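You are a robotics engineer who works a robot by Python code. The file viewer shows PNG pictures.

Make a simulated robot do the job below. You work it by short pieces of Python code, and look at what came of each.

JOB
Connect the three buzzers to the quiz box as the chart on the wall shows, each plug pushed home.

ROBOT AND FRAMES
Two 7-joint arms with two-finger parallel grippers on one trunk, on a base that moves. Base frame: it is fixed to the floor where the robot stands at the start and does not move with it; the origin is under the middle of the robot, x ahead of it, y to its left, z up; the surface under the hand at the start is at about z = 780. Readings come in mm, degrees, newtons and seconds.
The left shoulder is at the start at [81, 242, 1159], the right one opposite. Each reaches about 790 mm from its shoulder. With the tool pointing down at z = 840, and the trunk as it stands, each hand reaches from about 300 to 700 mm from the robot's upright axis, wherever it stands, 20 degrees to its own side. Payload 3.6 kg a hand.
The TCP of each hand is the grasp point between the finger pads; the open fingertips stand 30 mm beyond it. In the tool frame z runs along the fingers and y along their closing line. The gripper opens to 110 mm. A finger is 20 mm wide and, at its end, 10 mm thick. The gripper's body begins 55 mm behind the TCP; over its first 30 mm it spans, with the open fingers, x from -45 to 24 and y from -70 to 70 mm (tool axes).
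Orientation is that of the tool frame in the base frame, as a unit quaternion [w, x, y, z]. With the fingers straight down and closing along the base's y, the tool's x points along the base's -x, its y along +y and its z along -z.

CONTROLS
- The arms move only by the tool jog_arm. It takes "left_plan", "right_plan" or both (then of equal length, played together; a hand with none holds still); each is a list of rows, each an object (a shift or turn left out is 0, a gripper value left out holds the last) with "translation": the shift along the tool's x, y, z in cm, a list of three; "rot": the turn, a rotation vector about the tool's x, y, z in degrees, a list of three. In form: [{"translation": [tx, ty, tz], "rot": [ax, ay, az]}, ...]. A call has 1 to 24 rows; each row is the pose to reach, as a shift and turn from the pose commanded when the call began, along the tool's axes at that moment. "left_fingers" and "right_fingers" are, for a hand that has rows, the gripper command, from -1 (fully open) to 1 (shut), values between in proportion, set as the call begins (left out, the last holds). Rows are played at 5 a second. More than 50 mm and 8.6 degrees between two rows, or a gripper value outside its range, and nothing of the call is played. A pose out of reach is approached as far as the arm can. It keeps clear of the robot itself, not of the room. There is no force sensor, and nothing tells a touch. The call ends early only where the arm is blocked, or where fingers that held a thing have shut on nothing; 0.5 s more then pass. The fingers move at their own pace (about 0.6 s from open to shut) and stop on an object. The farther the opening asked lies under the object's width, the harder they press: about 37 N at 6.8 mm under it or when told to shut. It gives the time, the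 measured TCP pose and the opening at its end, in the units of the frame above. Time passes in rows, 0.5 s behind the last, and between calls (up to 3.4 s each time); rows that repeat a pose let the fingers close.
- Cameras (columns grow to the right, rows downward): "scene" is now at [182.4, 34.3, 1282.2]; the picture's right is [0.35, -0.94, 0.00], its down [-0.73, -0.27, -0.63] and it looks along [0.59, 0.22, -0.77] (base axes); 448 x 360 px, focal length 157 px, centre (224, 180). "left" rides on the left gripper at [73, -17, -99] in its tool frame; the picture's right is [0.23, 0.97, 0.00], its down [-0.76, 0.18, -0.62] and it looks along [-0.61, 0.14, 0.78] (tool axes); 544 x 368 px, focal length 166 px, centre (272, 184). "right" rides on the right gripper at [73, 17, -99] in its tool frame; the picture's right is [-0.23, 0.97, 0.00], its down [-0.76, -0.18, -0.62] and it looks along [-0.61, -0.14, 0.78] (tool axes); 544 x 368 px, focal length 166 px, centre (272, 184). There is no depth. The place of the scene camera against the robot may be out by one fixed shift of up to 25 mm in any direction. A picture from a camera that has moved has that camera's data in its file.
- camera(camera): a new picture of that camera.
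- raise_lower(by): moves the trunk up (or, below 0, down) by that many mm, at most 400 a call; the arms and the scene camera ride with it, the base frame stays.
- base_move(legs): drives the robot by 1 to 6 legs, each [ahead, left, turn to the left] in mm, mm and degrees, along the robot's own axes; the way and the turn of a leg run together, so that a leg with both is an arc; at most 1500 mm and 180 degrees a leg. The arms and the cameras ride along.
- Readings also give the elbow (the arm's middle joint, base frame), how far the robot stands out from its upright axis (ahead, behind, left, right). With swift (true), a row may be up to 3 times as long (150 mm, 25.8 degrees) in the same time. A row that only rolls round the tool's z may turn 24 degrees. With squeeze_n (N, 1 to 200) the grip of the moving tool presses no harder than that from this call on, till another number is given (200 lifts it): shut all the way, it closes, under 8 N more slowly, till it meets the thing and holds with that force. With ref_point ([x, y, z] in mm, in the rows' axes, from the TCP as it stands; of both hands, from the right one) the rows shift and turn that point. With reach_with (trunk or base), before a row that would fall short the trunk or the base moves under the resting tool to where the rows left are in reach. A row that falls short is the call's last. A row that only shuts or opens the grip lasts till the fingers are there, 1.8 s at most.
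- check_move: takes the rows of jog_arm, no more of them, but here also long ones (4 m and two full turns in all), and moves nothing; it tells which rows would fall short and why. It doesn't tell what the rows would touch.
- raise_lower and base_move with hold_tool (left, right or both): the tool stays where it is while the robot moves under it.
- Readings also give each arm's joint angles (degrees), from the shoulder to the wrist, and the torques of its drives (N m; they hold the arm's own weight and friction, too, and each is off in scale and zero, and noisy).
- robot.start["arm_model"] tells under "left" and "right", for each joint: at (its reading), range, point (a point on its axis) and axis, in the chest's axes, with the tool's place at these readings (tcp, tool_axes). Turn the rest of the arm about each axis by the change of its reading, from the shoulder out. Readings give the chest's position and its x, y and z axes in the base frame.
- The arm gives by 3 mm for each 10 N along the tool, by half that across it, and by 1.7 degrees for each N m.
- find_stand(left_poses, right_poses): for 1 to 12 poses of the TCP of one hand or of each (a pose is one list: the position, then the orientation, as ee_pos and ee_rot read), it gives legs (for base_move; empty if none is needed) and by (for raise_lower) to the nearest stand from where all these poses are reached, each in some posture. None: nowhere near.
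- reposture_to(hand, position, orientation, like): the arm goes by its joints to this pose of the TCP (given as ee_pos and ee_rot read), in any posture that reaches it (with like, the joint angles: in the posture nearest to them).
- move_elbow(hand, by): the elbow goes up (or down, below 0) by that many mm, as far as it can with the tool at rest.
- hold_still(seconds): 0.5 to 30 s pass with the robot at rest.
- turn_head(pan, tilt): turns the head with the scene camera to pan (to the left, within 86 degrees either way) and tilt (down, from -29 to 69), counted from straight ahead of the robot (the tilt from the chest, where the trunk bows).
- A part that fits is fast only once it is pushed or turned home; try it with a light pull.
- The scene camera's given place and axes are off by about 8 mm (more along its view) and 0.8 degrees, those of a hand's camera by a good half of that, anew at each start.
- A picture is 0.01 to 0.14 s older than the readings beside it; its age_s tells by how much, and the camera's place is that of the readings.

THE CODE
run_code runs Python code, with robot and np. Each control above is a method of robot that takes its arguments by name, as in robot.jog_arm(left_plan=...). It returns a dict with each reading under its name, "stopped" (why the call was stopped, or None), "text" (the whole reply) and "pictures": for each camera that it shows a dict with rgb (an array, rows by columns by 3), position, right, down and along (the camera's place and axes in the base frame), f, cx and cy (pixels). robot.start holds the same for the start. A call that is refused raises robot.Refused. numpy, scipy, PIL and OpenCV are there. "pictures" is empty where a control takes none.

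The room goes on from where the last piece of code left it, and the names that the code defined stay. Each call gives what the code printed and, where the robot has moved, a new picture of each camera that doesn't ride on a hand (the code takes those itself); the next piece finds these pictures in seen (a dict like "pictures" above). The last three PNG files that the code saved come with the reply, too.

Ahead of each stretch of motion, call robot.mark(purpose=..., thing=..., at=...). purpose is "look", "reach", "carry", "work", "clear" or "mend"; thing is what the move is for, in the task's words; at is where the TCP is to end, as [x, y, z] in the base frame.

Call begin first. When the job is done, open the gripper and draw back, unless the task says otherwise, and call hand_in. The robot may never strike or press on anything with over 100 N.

Request:
begin()

```text
The code runs in /workdir/runs/start0.
time: 0.0
left_ee_pos: [324.4, 382.8, 1149.9]
left_ee_rot: [0.001, -0.001, 1.0, 0.0]
left_width: 109.9
left_joint angles: [26.4, 131.3, -3.1, 124.0, 161.8, -97.6, 53.0]
left_joint torques: [4.54, 7.65, 4.09, -3.18, 0.01, -0.04, 0.02]
left_elbow: [49.8, 477.9, 1363.2]
right_ee_pos: [451.1, -41.7, 1104.3]
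right_ee_rot: [-0.002, 0.0, 1.0, 0.0]
right_width: 110.2
right_joint angles: [128.4, 18.5, -100.5, 96.8, -96.0, 104.3, -137.8]
right_joint torques: [14.12, 2.27, 5.82, -2.98, -0.12, 0.01, 0.12]
right_elbow: [352.1, -312.6, 1302.0]
trunk travel left (down, up): [-275.0, 488.0]
robot x, y, heading: [-1.8, -3.6, 0.0]
stands out: [511.0, 270.0, 554.0, 375.0]
chest position: [61.9, 0.1, 1161.9]
chest axes: [[0.9852, 0.0, -0.1712], [0.0, 1.0, -0.0001], [0.1712, 0.0001, 0.9852]]
head pan, tilt: [20.2, 50.8]
at 0 s; pictures: scene
```

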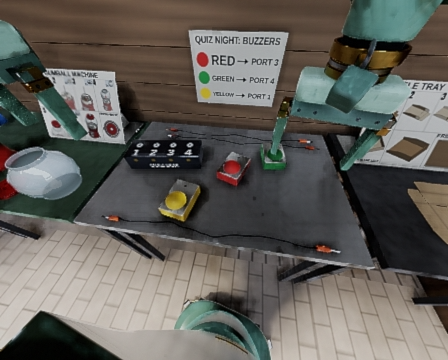

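```python
from PIL import Image
import json
print(robot.start.keys())
print(robot.start['text'])
print(robot.start['arm_model'])
def save(p,name,s=3,crop=None):
    im=Image.fromarray(np.array(p['rgb']).astype(np.uint8))
    if crop: im=im.crop(crop)
    im=im.resize((int(im.width*s),int(im.height*s)),Image.LANCZOS); im.save(name)
P0={}
for c in ['scene','left','right']:
    r=robot.camera(camera=c); P0[c]=r['pictures'][c]
    print({k:v for k,v in P0[c].items() if k!='rgb'})
    save(P0[c],c+'.png',3)
```

```text
dict_keys(['stopped', 'text', 'time', 'left_ee_pos', 'left_ee_rot', 'left_width', 'left_joint angles', 'left_joint torques', 'left_elbow', 'right_ee_pos', 'right_ee_rot', 'right_width', 'right_joint angles', 'right_joint torques', 'right_elbow', 'trunk travel left (down, up)', 'robot x, y, heading', 'stands out', 'chest position', 'chest axes', 'head pan, tilt', 'pictures', 'arm_model'])
time: 0.0
left_ee_pos: [324.4, 382.8, 1149.9]
left_ee_rot: [0.001, -0.001, 1.0, 0.0]
left_width: 109.9
left_joint angles: [26.4, 131.3, -3.1, 124.0, 161.8, -97.6, 53.0]
left_joint torques: [4.54, 7.65, 4.09, -3.18, 0.01, -0.04, 0.02]
left_elbow: [49.8, 477.9, 1363.2]
right_ee_pos: [451.1, -41.7, 1104.3]
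right_ee_rot: [-0.002, 0.0, 1.0, 0.0]
right_width: 110.2
right_joint angles: [128.4, 18.5, -100.5, 96.8, -96.0, 104.3, -137.8]
right_joint torques: [14.12, 2.27, 5.82, -2.98, -0.12, 0.01, 0.12]
right_elbow: [352.1, -312.6, 1302.0]
trunk travel left (down, up): [-275.0, 488.0]
robot x, y, heading: [-1.8, -3.6, 0.0]
stands out: [511.0, 270.0, 554.0, 375.0]
chest position: [61.9, 0.1, 1161.9]
chest axes: [[0.9852, 0.0, -0.1712], [0.0, 1.0, -0.0001], [0.1712, 0.0001, 0.9852]]
head pan, tilt: [20.2, 50.8]
{'left': {'at': [26.42, 131.35, -3.1, 123.96, 161.76, -97.62, 53.04], 'range': [[-66.0, 170.0], [-23.0, 147.0], [-147.0, 147.0], [2.0, 144.0], [-164.0, 164.0], [-164.0, 164.0], [-172.0, 172.0]], 'point': [[19.4, 173.5, 0.2], [19.4, 241.5, 0.2], [-8.1, 311.8, 55.6], [-45.8, 476.8, 196.7], [46.8, 459.6, 218.4], [227.2, 383.3, 220.0], [236.7, 383.3, 165.8]], 'axis': [[0.0, -1.0, -0.0001], [0.8954, 0.0, 0.4453], [0.2942, -0.7506, -0.5916], [0.2853, 0.6598, -0.6952], [-0.9209, 0.3897, -0.0081], [-0.7672, -0.5218, 0.3729], [-0.1727, -0.0007, 0.985]], 'slides': [False, False, False, False, False, False, False], 'tcp': [260.0, 383.4, 32.9], 'tool_axes': [[-0.985, -0.0011, -0.1727], [-0.0012, 1.0, 0.0005], [0.1727, 0.0007, -0.985]]}, 'right': {'at': [128.39, 18.46, -100.48, 96.82, -96.02, 104.34, -137.85], 'range': [[-66.0, 170.0], [-23.0, 147.0], [-147.0, 147.0], [2.0, 144.0], [-164.0, 164.0], [-164.0, 164.0], [-172.0, 172.0]], 'point': [[19.4, -173.8, 0.2], [19.4, -241.9, 0.2], [89.0, -271.5, 55.3], [261.7, -313.5, 185.5], [309.0, -230.6, 201.0], [361.1, -41.9, 197.2], [370.5, -41.9, 143.0]], 'axis': [[0.0, -1.0, -0.0001], [0.6214, 0.0001, -0.7835], [0.7432, -0.3167, 0.5894], [-0.5659, 0.1724, 0.8062], [0.2661, 0.9637, -0.0193], [-0.4875, 0.6417, -0.5921], [0.1707, 0.0, -0.9853]],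 'slides': [False, False, False, False, False, False, False], 'tcp': [393.5, -41.9, 10.0], 'tool_axes': [[-0.9853, -0.0004, -0.1707], [-0.0004, 1.0, 0.0], [0.1707, 0.0, -0.9853]]}}
{'position': array([ 182.4,   34.3, 1282.2]), 'right': array([ 0.3457, -0.9383,  0.    ]), 'down': array([-0.727 , -0.2678, -0.6323]), 'along': array([ 0.5933,  0.2186, -0.7747]), 'f': 157.0, 'cx': 224.0, 'cy': 180.0, 'age_s': 0.036}
{'position': array([ 250.9,  366.2, 1248.5]), 'right': array([-2.283e-01,  9.736e-01, -2.000e-04]), 'down': array([0.7612, 0.1787, 0.6233]), 'along': array([ 0.6069,  0.1421, -0.782 ]), 'f': 166.4, 'cx': 272.0, 'cy': 184.0, 'age_s': 0.022}
{'position': array([ 378.8,  -24.2, 1203. ]), 'right': array([ 2.287e-01,  9.735e-01, -8.000e-04]), 'down': array([ 0.7615, -0.1784,  0.6231]), 'along': array([ 0.6065, -0.1432, -0.7821]), 'f': 166.4, 'cx': 272.0, 'cy': 184.0, 'age_s': 0.029}
at 0 s; pictures: scene.png, left.png, right.png
```

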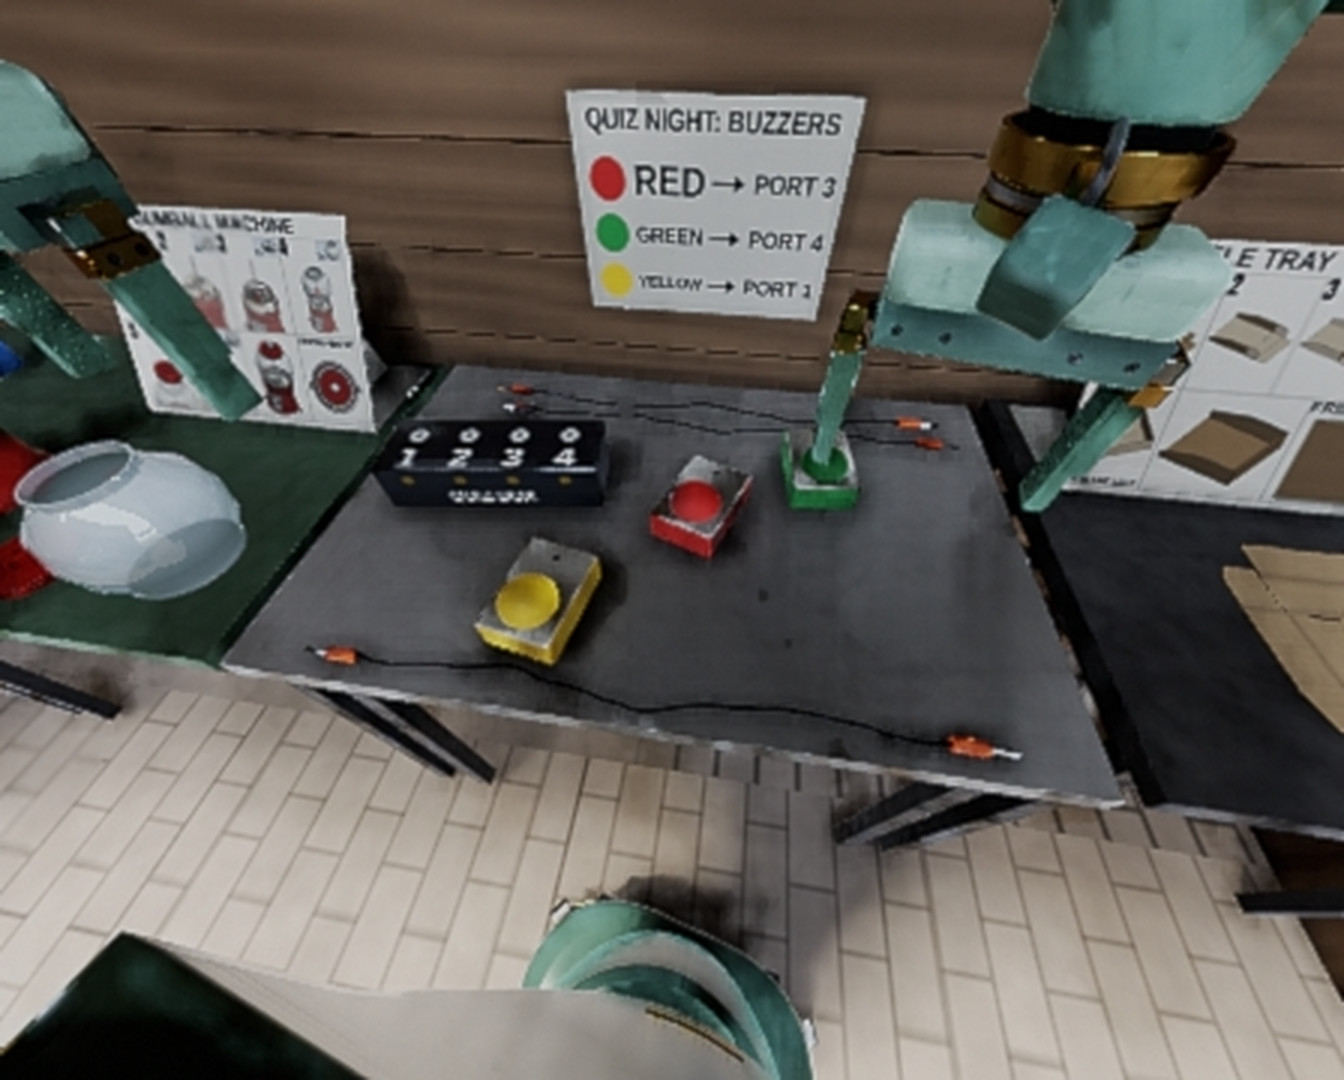

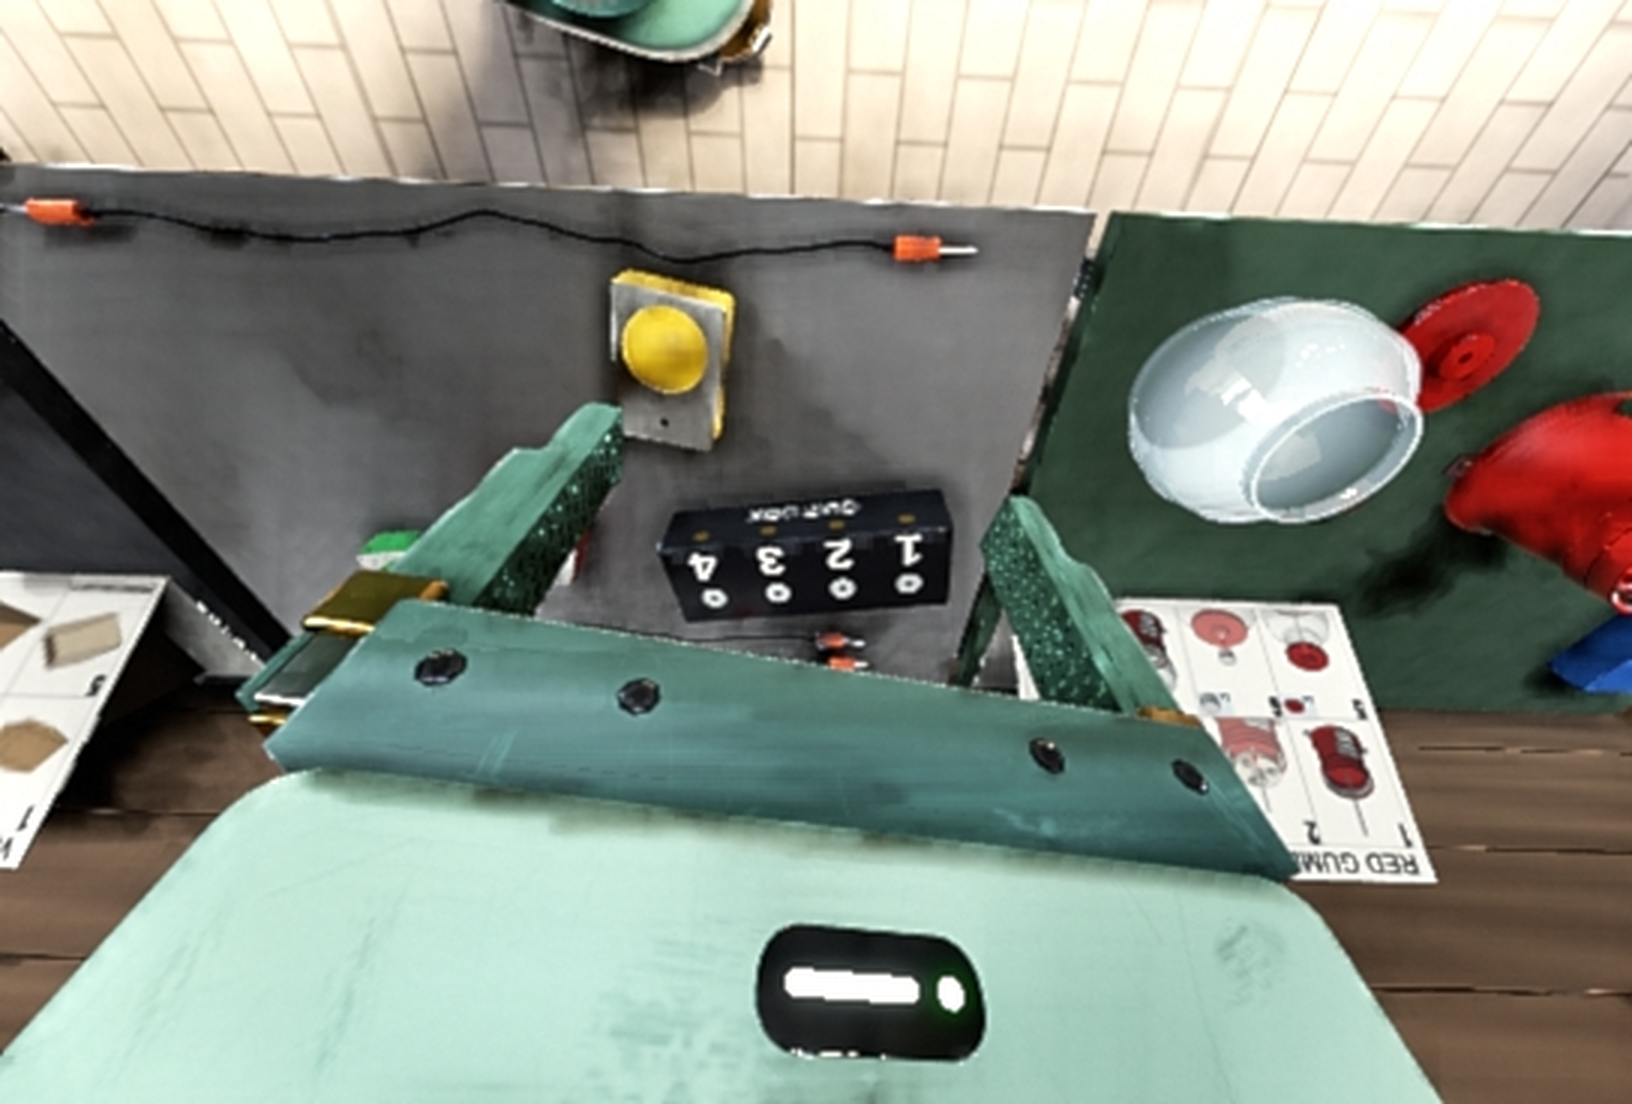

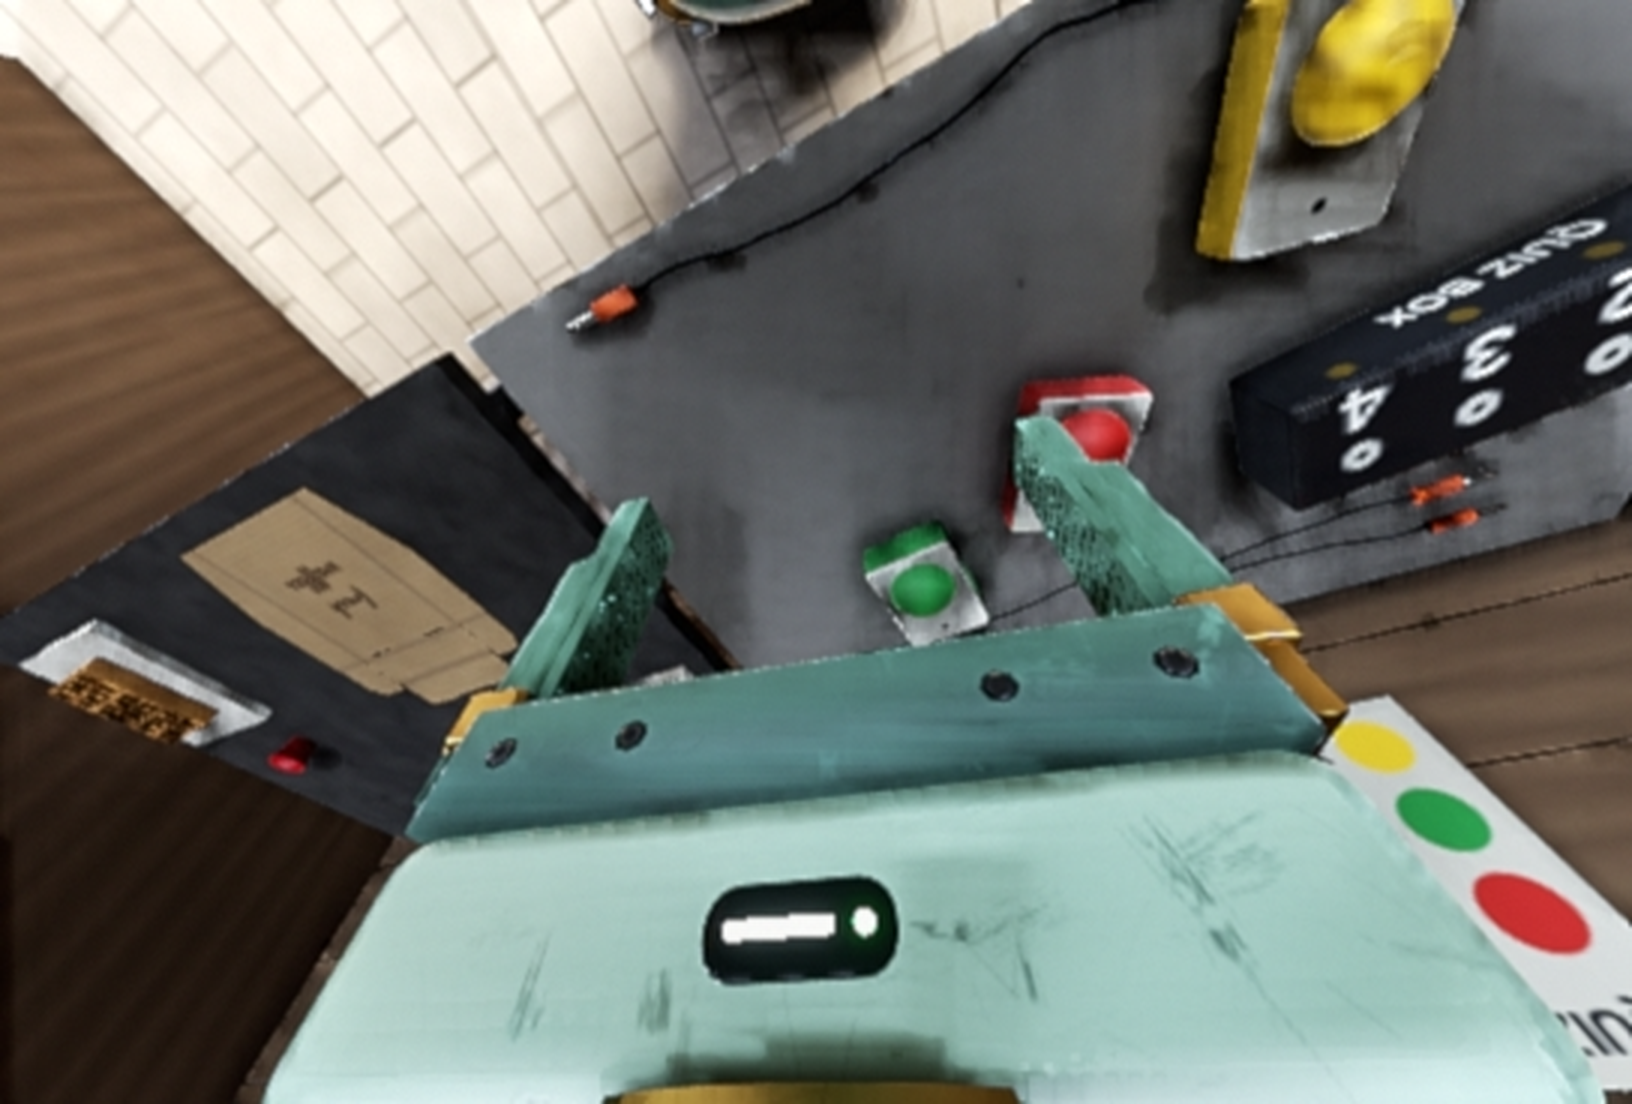

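```python
def avg(c,n=6):
    ps=[robot.camera(camera=c)['pictures'][c] for i in range(n)]
    p=dict(ps[-1]); p['rgb']=np.mean([np.array(q['rgb'],float) for q in ps],0)
    p['sd']=np.std([np.array(q['rgb'],float) for q in ps],0).mean()
    return p
A0={c:avg(c) for c in ['scene','left','right']}
print([A0[c]['sd'] for c in A0])
save(A0['scene'],'a.png',7,(100,100,340,230))
save(A0['scene'],'b.png',10,(180,20,300,115))
save(A0['left'],'c.png',8,(190,60,350,235))
print(robot.camera(camera='scene')['text'])
```

```text
[np.float64(0.6620494317650453), np.float64(4.080958812829134), np.float64(5.7684558184167525)]
taken
at 0 s; pictures: a.png, b.png, c.png
```

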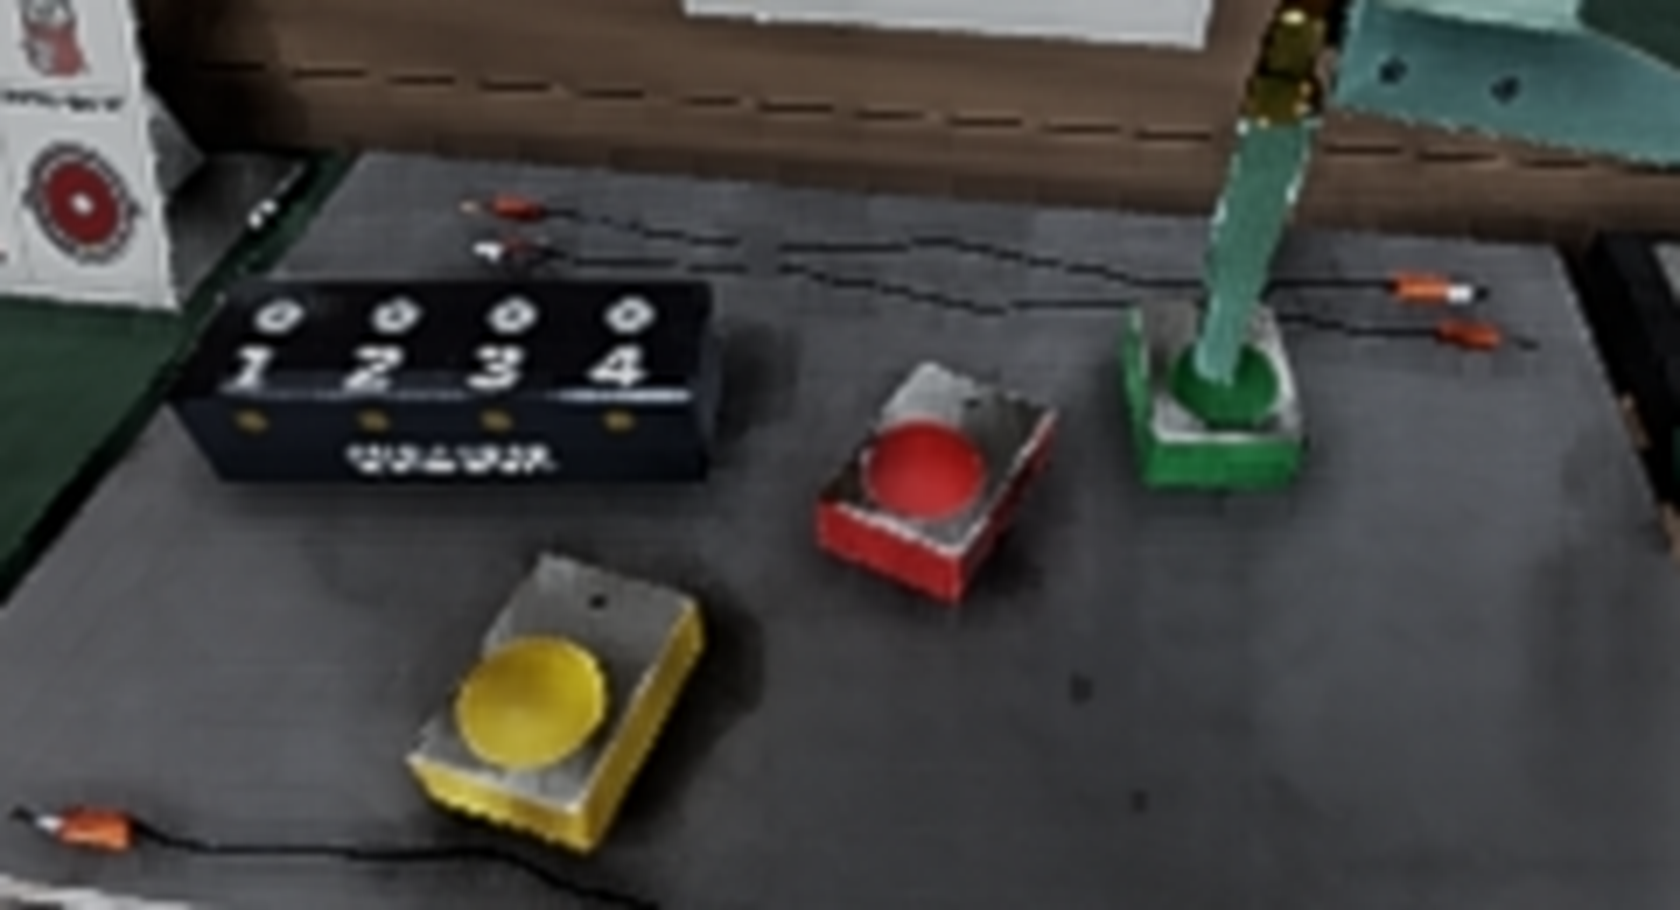

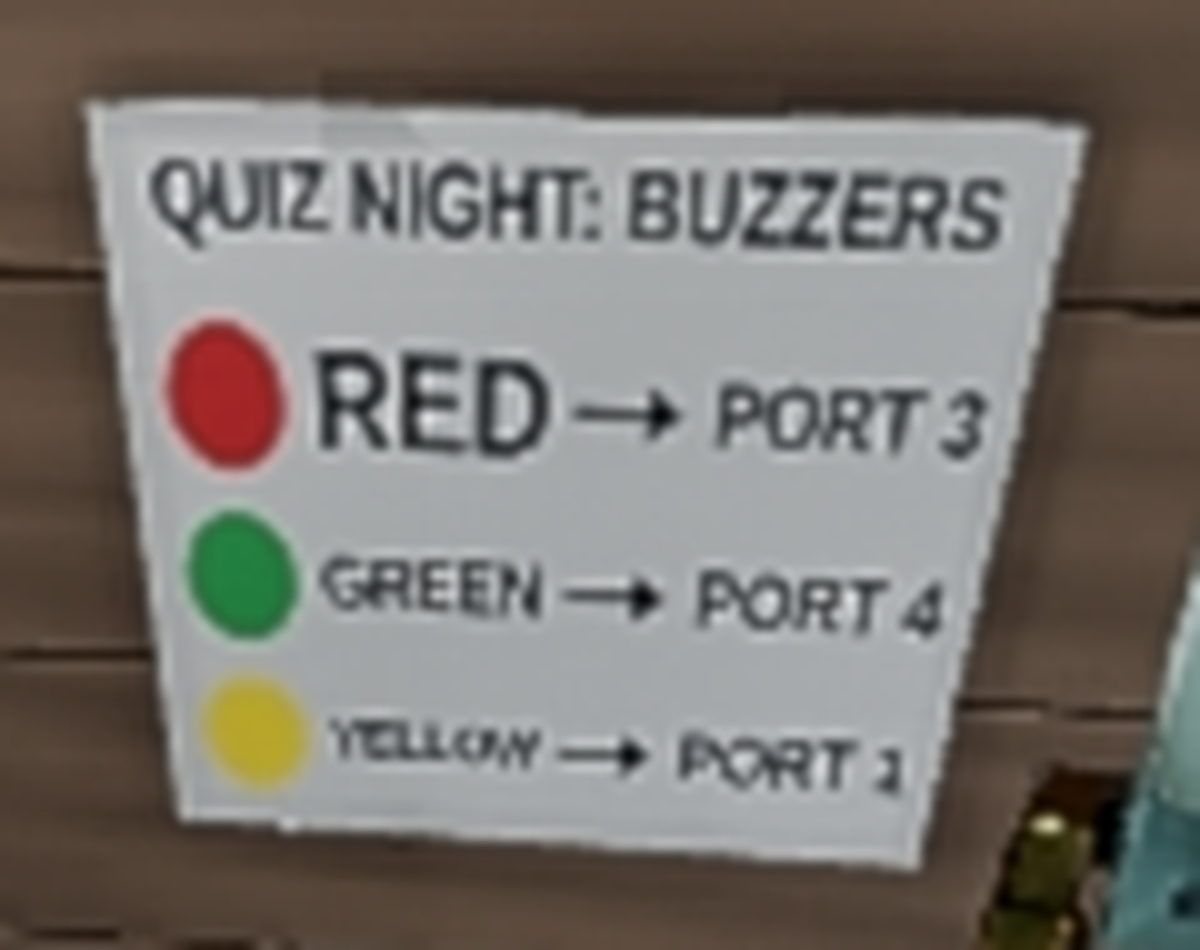

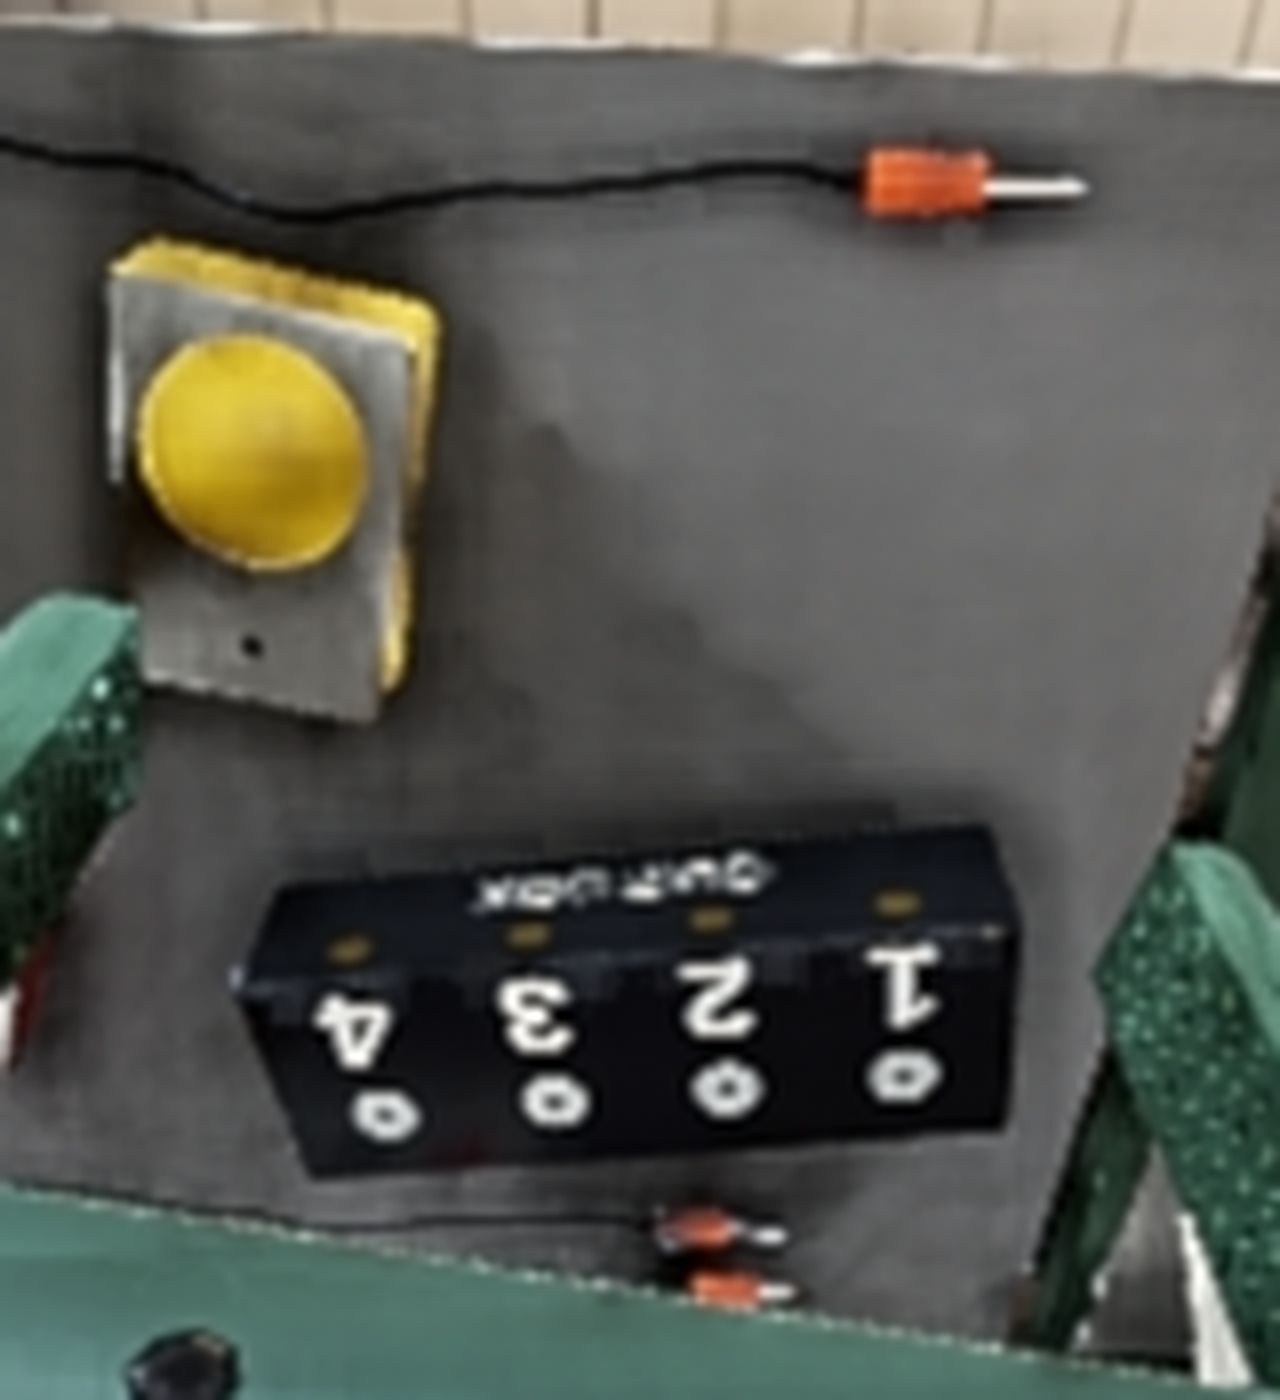

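```python
import cv2
from scipy.spatial.transform import Rotation as Rot
from scipy.optimize import least_squares
np.set_printoptions(precision=2,suppress=True,linewidth=150)
# pixel coords: continuous, origin at the picture's corner
def ray(p,u,v):
    d=np.array(p['along'])+np.array(p['right'])*(u-p['cx'])/p['f']+np.array(p['down'])*(v-p['cy'])/p['f']
    return np.array(p['position'],float),d/np.linalg.norm(d)
def onz(p,u,v,z):
    o,d=ray(p,u,v); return o+d*(z-o[2])/d[2]
def proj(p,X):
    X=np.array(X,float)-p['position']; z=X@p['along']
    return np.stack([p['cx']+p['f']*(X@p['right'])/z,p['cy']+p['f']*(X@p['down'])/z],-1)
def tri(obs):
    A=np.zeros((3,3));b=np.zeros(3)
    for p,u,v in obs:
        o,d=ray(p,u,v);M=np.eye(3)-np.outer(d,d);A+=M;b+=M@o
    X=np.linalg.solve(A,b)
    return X,[proj(p,X)-[u,v] for p,u,v in obs]
S,L,R_=A0['scene'],A0['left'],A0['right']
F={'p4':[(S,100+629/7,100+315/7),(L,190+386/8,60+1115/8),(R_,1360/3,454/3)],
'p3':[(S,100+513/7,100+315/7),(L,190+556/8,60+1101/8),(R_,1479/3,408/3)],
'p2':[(S,100+395/7,100+315/7),(L,190+727/8,60+1089/8),(R_,1609/3,356/3)],
'p1':[(S,100+279/7,100+315/7),(L,190+904/8,60+1076/8)],
'ys':[(S,100+598/7,100+601/7),(L,190+252/8,60+646/8),(R_,1319/3,205/3)],
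'nearR':[(S,970/3,747/3),(L,55/3,211/3),(R_,614/3,303/3)],
'nearL':[(S,100+95/7,100+830/7),(L,190+927/8,60+185/8)],
'midL':[(S,100+515/7,100+250/7),(L,190+697/8,60+1229/8),(R_,1437/3,490/3)],
'farL':[(S,100+515/7,100+208/7),(L,190+725/8,60+1290/8),(R_,1453/3,521/3)],
'cornerNR':[(S,1122/3,800/3),(R_,468/3,342/3)],
'cornerNL':[(S,222/3,662/3),(L,1095/3,213/3)],
}
for k,o in F.items():
    X,e=tri(o); print(k,X,np.array(e).ravel(), tri(o[1:])[0] if len(o)==3 else '')
def ortho(p,z,x0,x1,y0,y1,s=1.5,grid=50):
    xs=np.arange(x1,x0,-1/s);ys=np.arange(y1,y0,-1/s)
    Y,X=np.meshgrid(ys,xs)
    Pw=np.stack([X,Y,np.full_like(X,z)],-1)
    uv=proj(p,Pw)-0.5
    uv[((Pw-p['position'])@p['along'])<1]=-100
    im=cv2.remap(np.array(p['rgb'],np.float32),uv[...,0].astype(np.float32),uv[...,1].astype(np.float32),cv2.INTER_CUBIC)
    im=np.clip(im,0,255).astype(np.uint8).copy()
    if grid:
        ov=im.copy()
        for x in np.arange(np.ceil(x0/grid)*grid,x1,grid):
            r=int(round((x1-x)*s));cv2.line(ov,(0,r),(im.shape[1],r),(0,255,255),1);cv2.putText(im,'%d'%x,(2,r-2),0,0.45,(255,255,0),1);cv2.putText(ov,'%d'%x,(2,r-2),0,0.45,(255,255,0),1)
        for y in np.arange(np.ceil(y0/grid)*grid,y1,grid):
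            c=int(round((y1-y)*s));cv2.line(ov,(c,0),(c,im.shape[0]),(0,255,255),1);cv2.putText(im,'%d'%y,(c+2,12),0,0.45,(255,255,0),1);cv2.putText(ov,'%d'%y,(c+2,12),0,0.45,(255,255,0),1)
        im=cv2.addWeighted(im,0.75,ov,0.25,0)
    return im
for n,p in zip('abc',(S,L,R_)): Image.fromarray(ortho(p,785,100,1050,-400,750,1.3)).save(n+'.png')
```

```text
p4 [645.4  349.14 854.51] [ 2.65 -0.01  1.21  0.4   4.26 -2.61] [651.32 345.05 850.45]
p3 [621.94 415.9  854.63] [ 2.81 -0.19  1.34  0.49  4.81 -3.49] [627.99 412.27 850.91]
p2 [599.16 482.7  853.98] [ 3.41 -0.32  1.67  0.29  6.74 -4.46] [606.28 479.15 849.76]
p1 [548.07 530.69 881.74] [ 0.33 -0.95  0.34 -1.34] 
ys [467.45 280.44 821.74] [ 2.71 -0.98  1.7   0.46  3.5  -5.44] [471.81 276.15 820.65]
nearR [ 424.23 -203.22  774.87] [-0.04 -1.42  3.27  1.92 -2.8  -2.87] [ 424.94 -198.93  781.08]
nearL [280.72 457.74 796.69] [ 2.19 -2.2   1.79 -4.12] 
midL [757.31 512.22 787.38] [ 3.14  0.14  1.31  0.37  5.13 -2.47] [767.38 509.27 780.07]
farL [796.32 536.79 793.43] [ 2.7   0.24  1.12  0.66  4.24 -2.27] [805.42 534.41 786.94]
cornerNR [ 435.64 -362.94  735.64] [-1.56 -0.28 -1.39  0.43] 
cornerNL [229.12 584.28 786.66] [ 2.43 -1.68  2.46 -3.58]
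at 0 s; pictures: a.png, b.png, c.png
```

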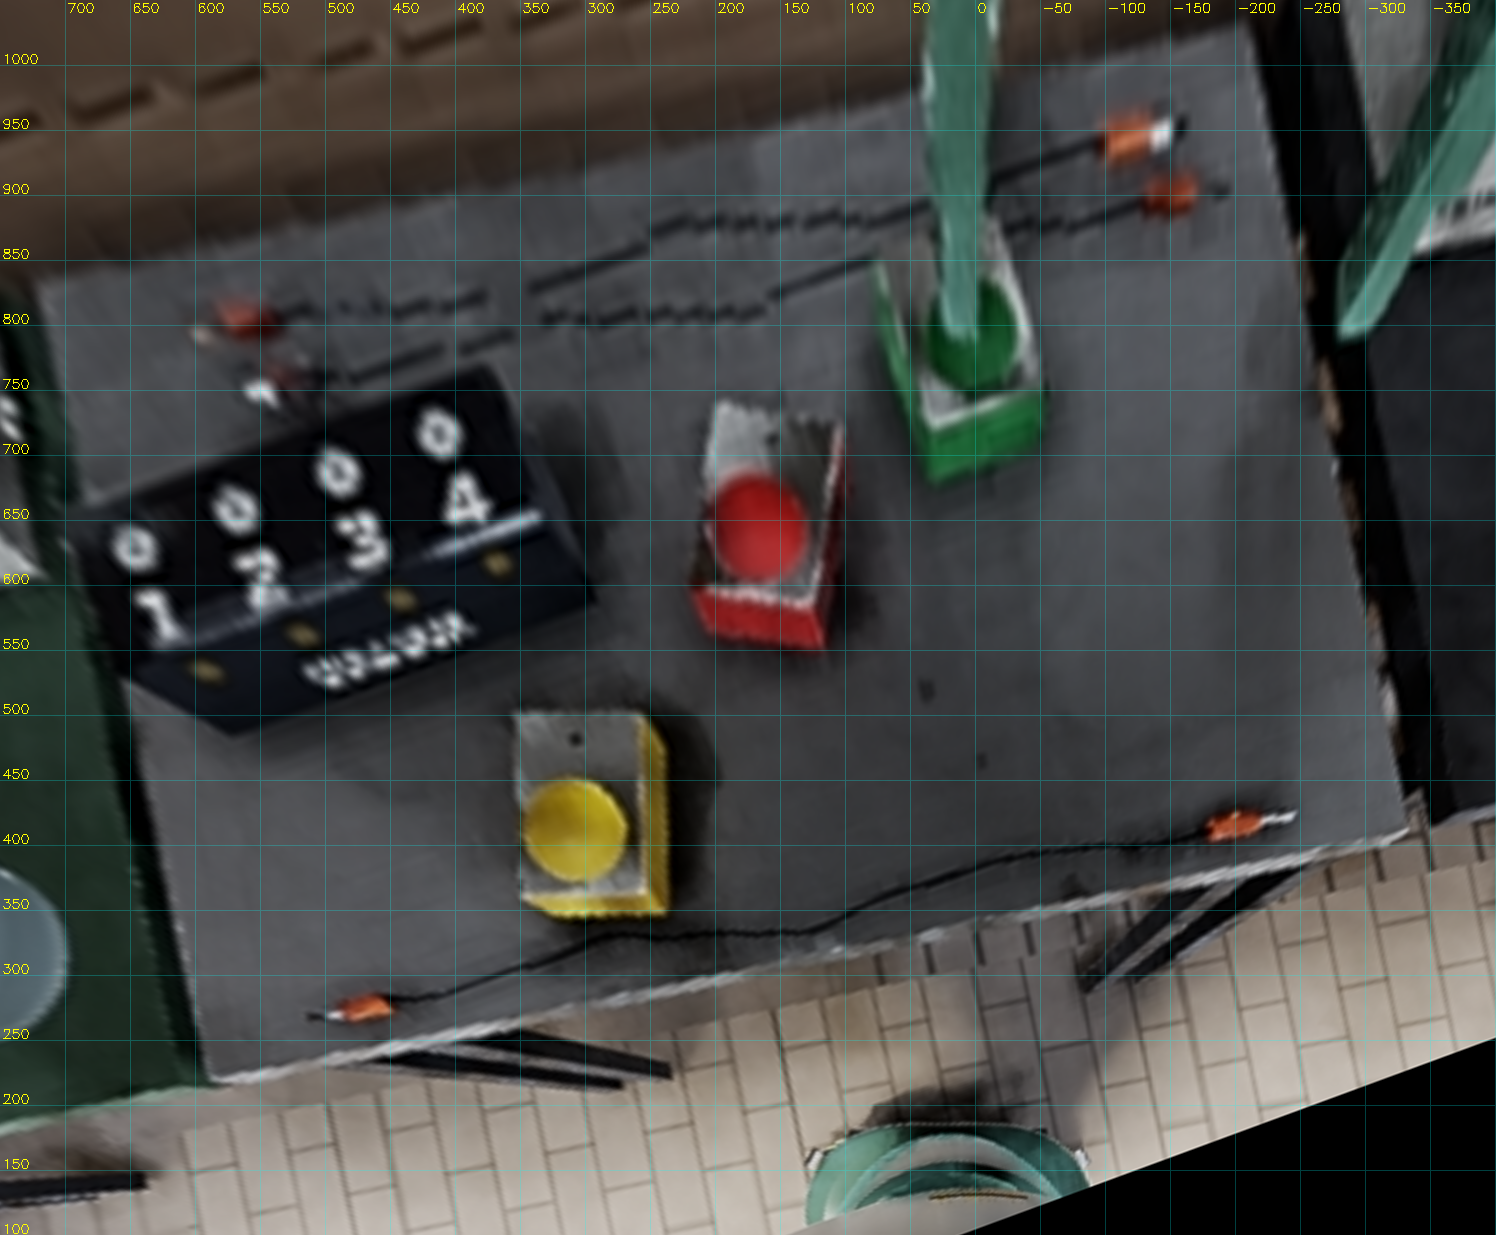

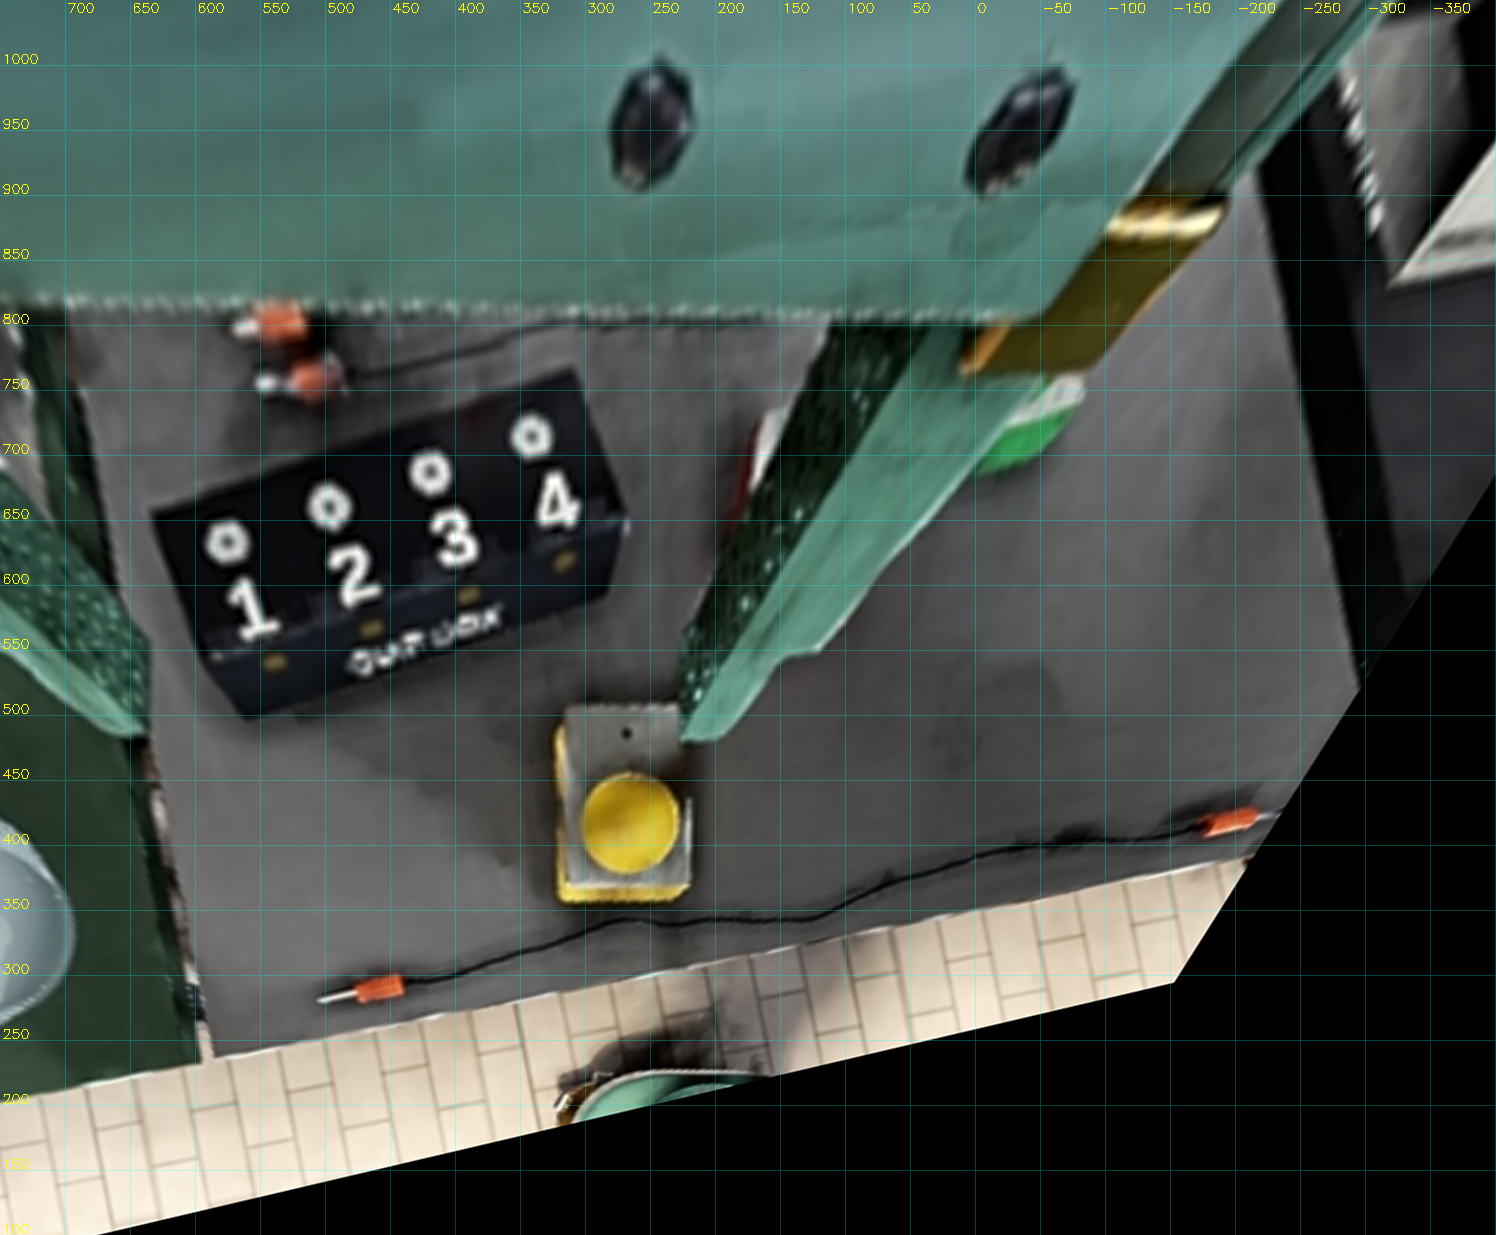

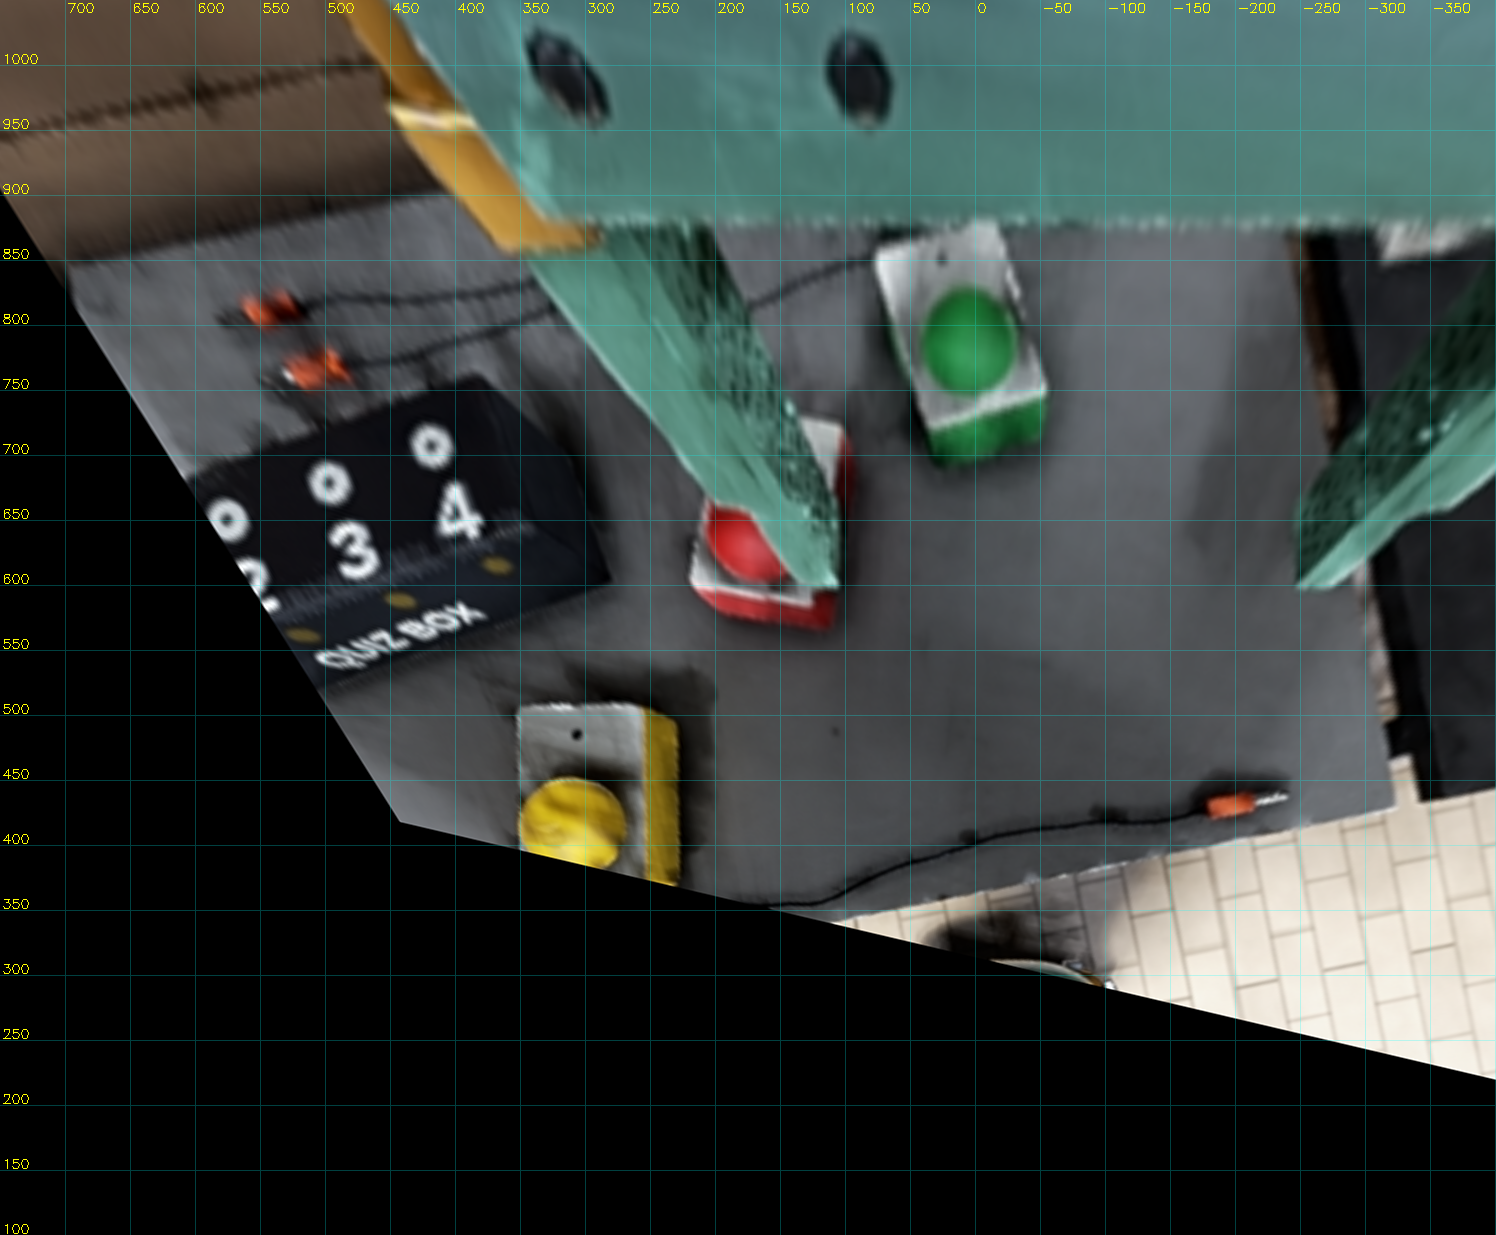

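```python
W={'y':[(S,180+25.6,20+73.3),(R_,1375/3,747/3)],'g':[(S,180+24.3,20+57.6),(R_,1443/3,820/3)],'r':[(S,180+22.6,20+39.5),(R_,1532/3,913/3)],'c':[(S,180+18,20+82),(R_,1390/3,697/3)]}
TH=np.radians(11.8); RT=Rot.from_euler('z',TH).as_matrix()
def T2B(p): return RT@np.array(p,float)
def B2T(p): return RT.T@np.array(p,float)
for k,o in W.items():
    X,e=tri(o); print(k,X,B2T(X),np.array(e).ravel())
def q2R(q): return Rot.from_quat([q[1],q[2],q[3],q[0]]).as_matrix()
def R2q(R):
    q=Rot.from_matrix(R).as_quat(); return [float(q[3]),float(q[0]),float(q[1]),float(q[2])]
Z=np.array([0,0,1.])
def hdir(deg): return np.array([np.cos(np.radians(deg)),np.sin(np.radians(deg)),0])
def Rpick(az,th):
    a=hdir(az);t=np.radians(th)
    z=-Z*np.cos(t)+a*np.sin(t); x=a*np.cos(t)+Z*np.sin(t)
    return np.stack([x,np.cross(z,x),z],1)
def Rins(az,th):
    h=hdir(az);t=np.radians(th)
    z=h*np.cos(t)-Z*np.sin(t); x=-Z*np.cos(t)-h*np.sin(t)
    return np.stack([x,np.cross(z,x),z],1)
def pose(g,R): 
    p=np.array(g,float)-R[:,2]*22
    return [float(v) for v in p]+R2q(R)
PL={'nearL':(290,460),'nearR':(423,-198),'midL':(760,510),'midR':(900,-150),'farL':(805,540),'farR':(942,-118)}
SO={'p1':(578,545,850),'p3':(626,412,850),'p4':(650,345,850),'y':(470,277,822),'r':(672,142,822),'g':(805,22,822)}
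def pk(n,th=45): return pose([*PL[n],794],Rpick(101.8 if n[-1]=='L' else -78.2,th))
def ins(n,az,th=45): return pose(np.array(SO[n])+[0,0,20],Rins(az+11.8,th))
for nm,l,r in [('near',[pk('nearL'),ins('p1',-30)],[pk('nearR'),ins('y',60)]),
               ('mid',[pk('midL'),ins('p4',-45)],[pk('midR'),ins('g',45)]),
               ('far',[pk('farL'),ins('p3',-45)],[pk('farR'),ins('r',60)]),
               ('all',[pk('farL'),ins('p3',-45),pk('nearL'),ins('p1',-30)],[pk('farR'),ins('r',60),pk('nearR'),ins('y',60)])]:
    print(nm,robot.find_stand(left_poses=l,right_poses=r)['text'])
```

```text
y [990.23 437.83 920.29] [1058.84  226.08  920.29] [0.   0.31 0.34 0.52]
g [993.2  439.26 993.38] [1062.04  226.87  993.38] [-0.03  0.42  0.45  0.76]
r [ 994.28  440.83 1067.27] [1063.41  228.19 1067.27] [-0.07  0.53  0.57  1.04]
c [979.75 484.96 872.1 ] [1058.21  274.36  872.1 ] [0.01 0.13 0.16 0.23]
near legs: [[0.0, 75.0, 0.0]]
by: 0.0
mid legs: None
by: None
far legs: None
by: None
all legs: None
by: None
at 0 s; pictures: scene
```

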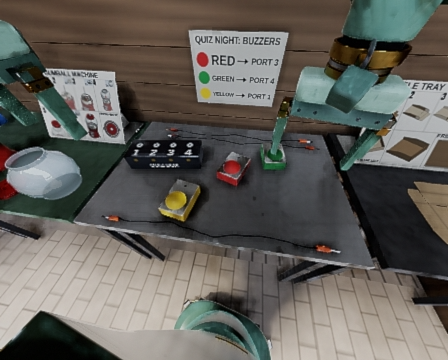

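```python
def fs(l=None,r=None):
    kw={}
    if l: kw['left_poses']=l
    if r: kw['right_poses']=r
    try: return robot.find_stand(**kw)['text'].replace('\n',' ')
    except robot.Refused as e: return 'REF '+str(e)
import time
t=time.time()
for th in (0,30,45):
    for n in ('midL','farL'): print(n,th,fs(l=[pk(n,th)]))
    for n in ('midR','farR'): print(n,th,fs(r=[pk(n,th)]))
    print('both',th,fs(l=[pk('midL',th)],r=[pk('midR',th)]),fs(l=[pk('farL',th)],r=[pk('farR',th)]))
print('ins',fs(l=[ins('p4',-45)],r=[ins('g',45)]))
print(time.time()-t)
```

```text
midL 0 legs: [[225.0, 225.0, 0.0]] by: 0.0
farL 0 legs: [[225.0, 150.0, 0.0], [0.0, 0.0, -30.0]] by: 0.0
midR 0 legs: [[225.0, 0.0, 0.0], [0.0, 0.0, 60.0]] by: 0.0
farR 0 legs: [[225.0, -75.0, 0.0], [0.0, 0.0, 60.0]] by: 0.0
both 0 legs: [[225.0, 150.0, 0.0], [0.0, 0.0, 15.0]] by: 0.0 legs: None by: None
midL 30 legs: [[150.0, 75.0, 0.0], [0.0, 0.0, -15.0]] by: -100.0
farL 30 legs: [[150.0, 150.0, 0.0], [0.0, 0.0, -30.0]] by: -100.0
midR 30 legs: [[225.0, 75.0, 0.0], [0.0, 0.0, 30.0]] by: 0.0
farR 30 legs: [[225.0, 0.0, 0.0], [0.0, 0.0, 60.0]] by: 0.0
both 30 legs: [[225.0, 150.0, 0.0], [0.0, 0.0, 15.0]] by: 0.0 legs: None by: None
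midL 45 legs: [[150.0, 75.0, 0.0], [0.0, 0.0, -15.0]] by: -100.0
farL 45 legs: [[225.0, 150.0, 0.0], [0.0, 0.0, -30.0]] by: 0.0
midR 45 legs: [[150.0, 0.0, 0.0], [0.0, 0.0, 60.0]] by: -100.0
farR 45 legs: [[225.0, 75.0, 0.0], [0.0, 0.0, 60.0]] by: 0.0
both 45 legs: None by: None legs: None by: None
ins legs: [[150.0, 0.0, 0.0]] by: -100.0
3.934781312942505
at 0 s; pictures: scene
```

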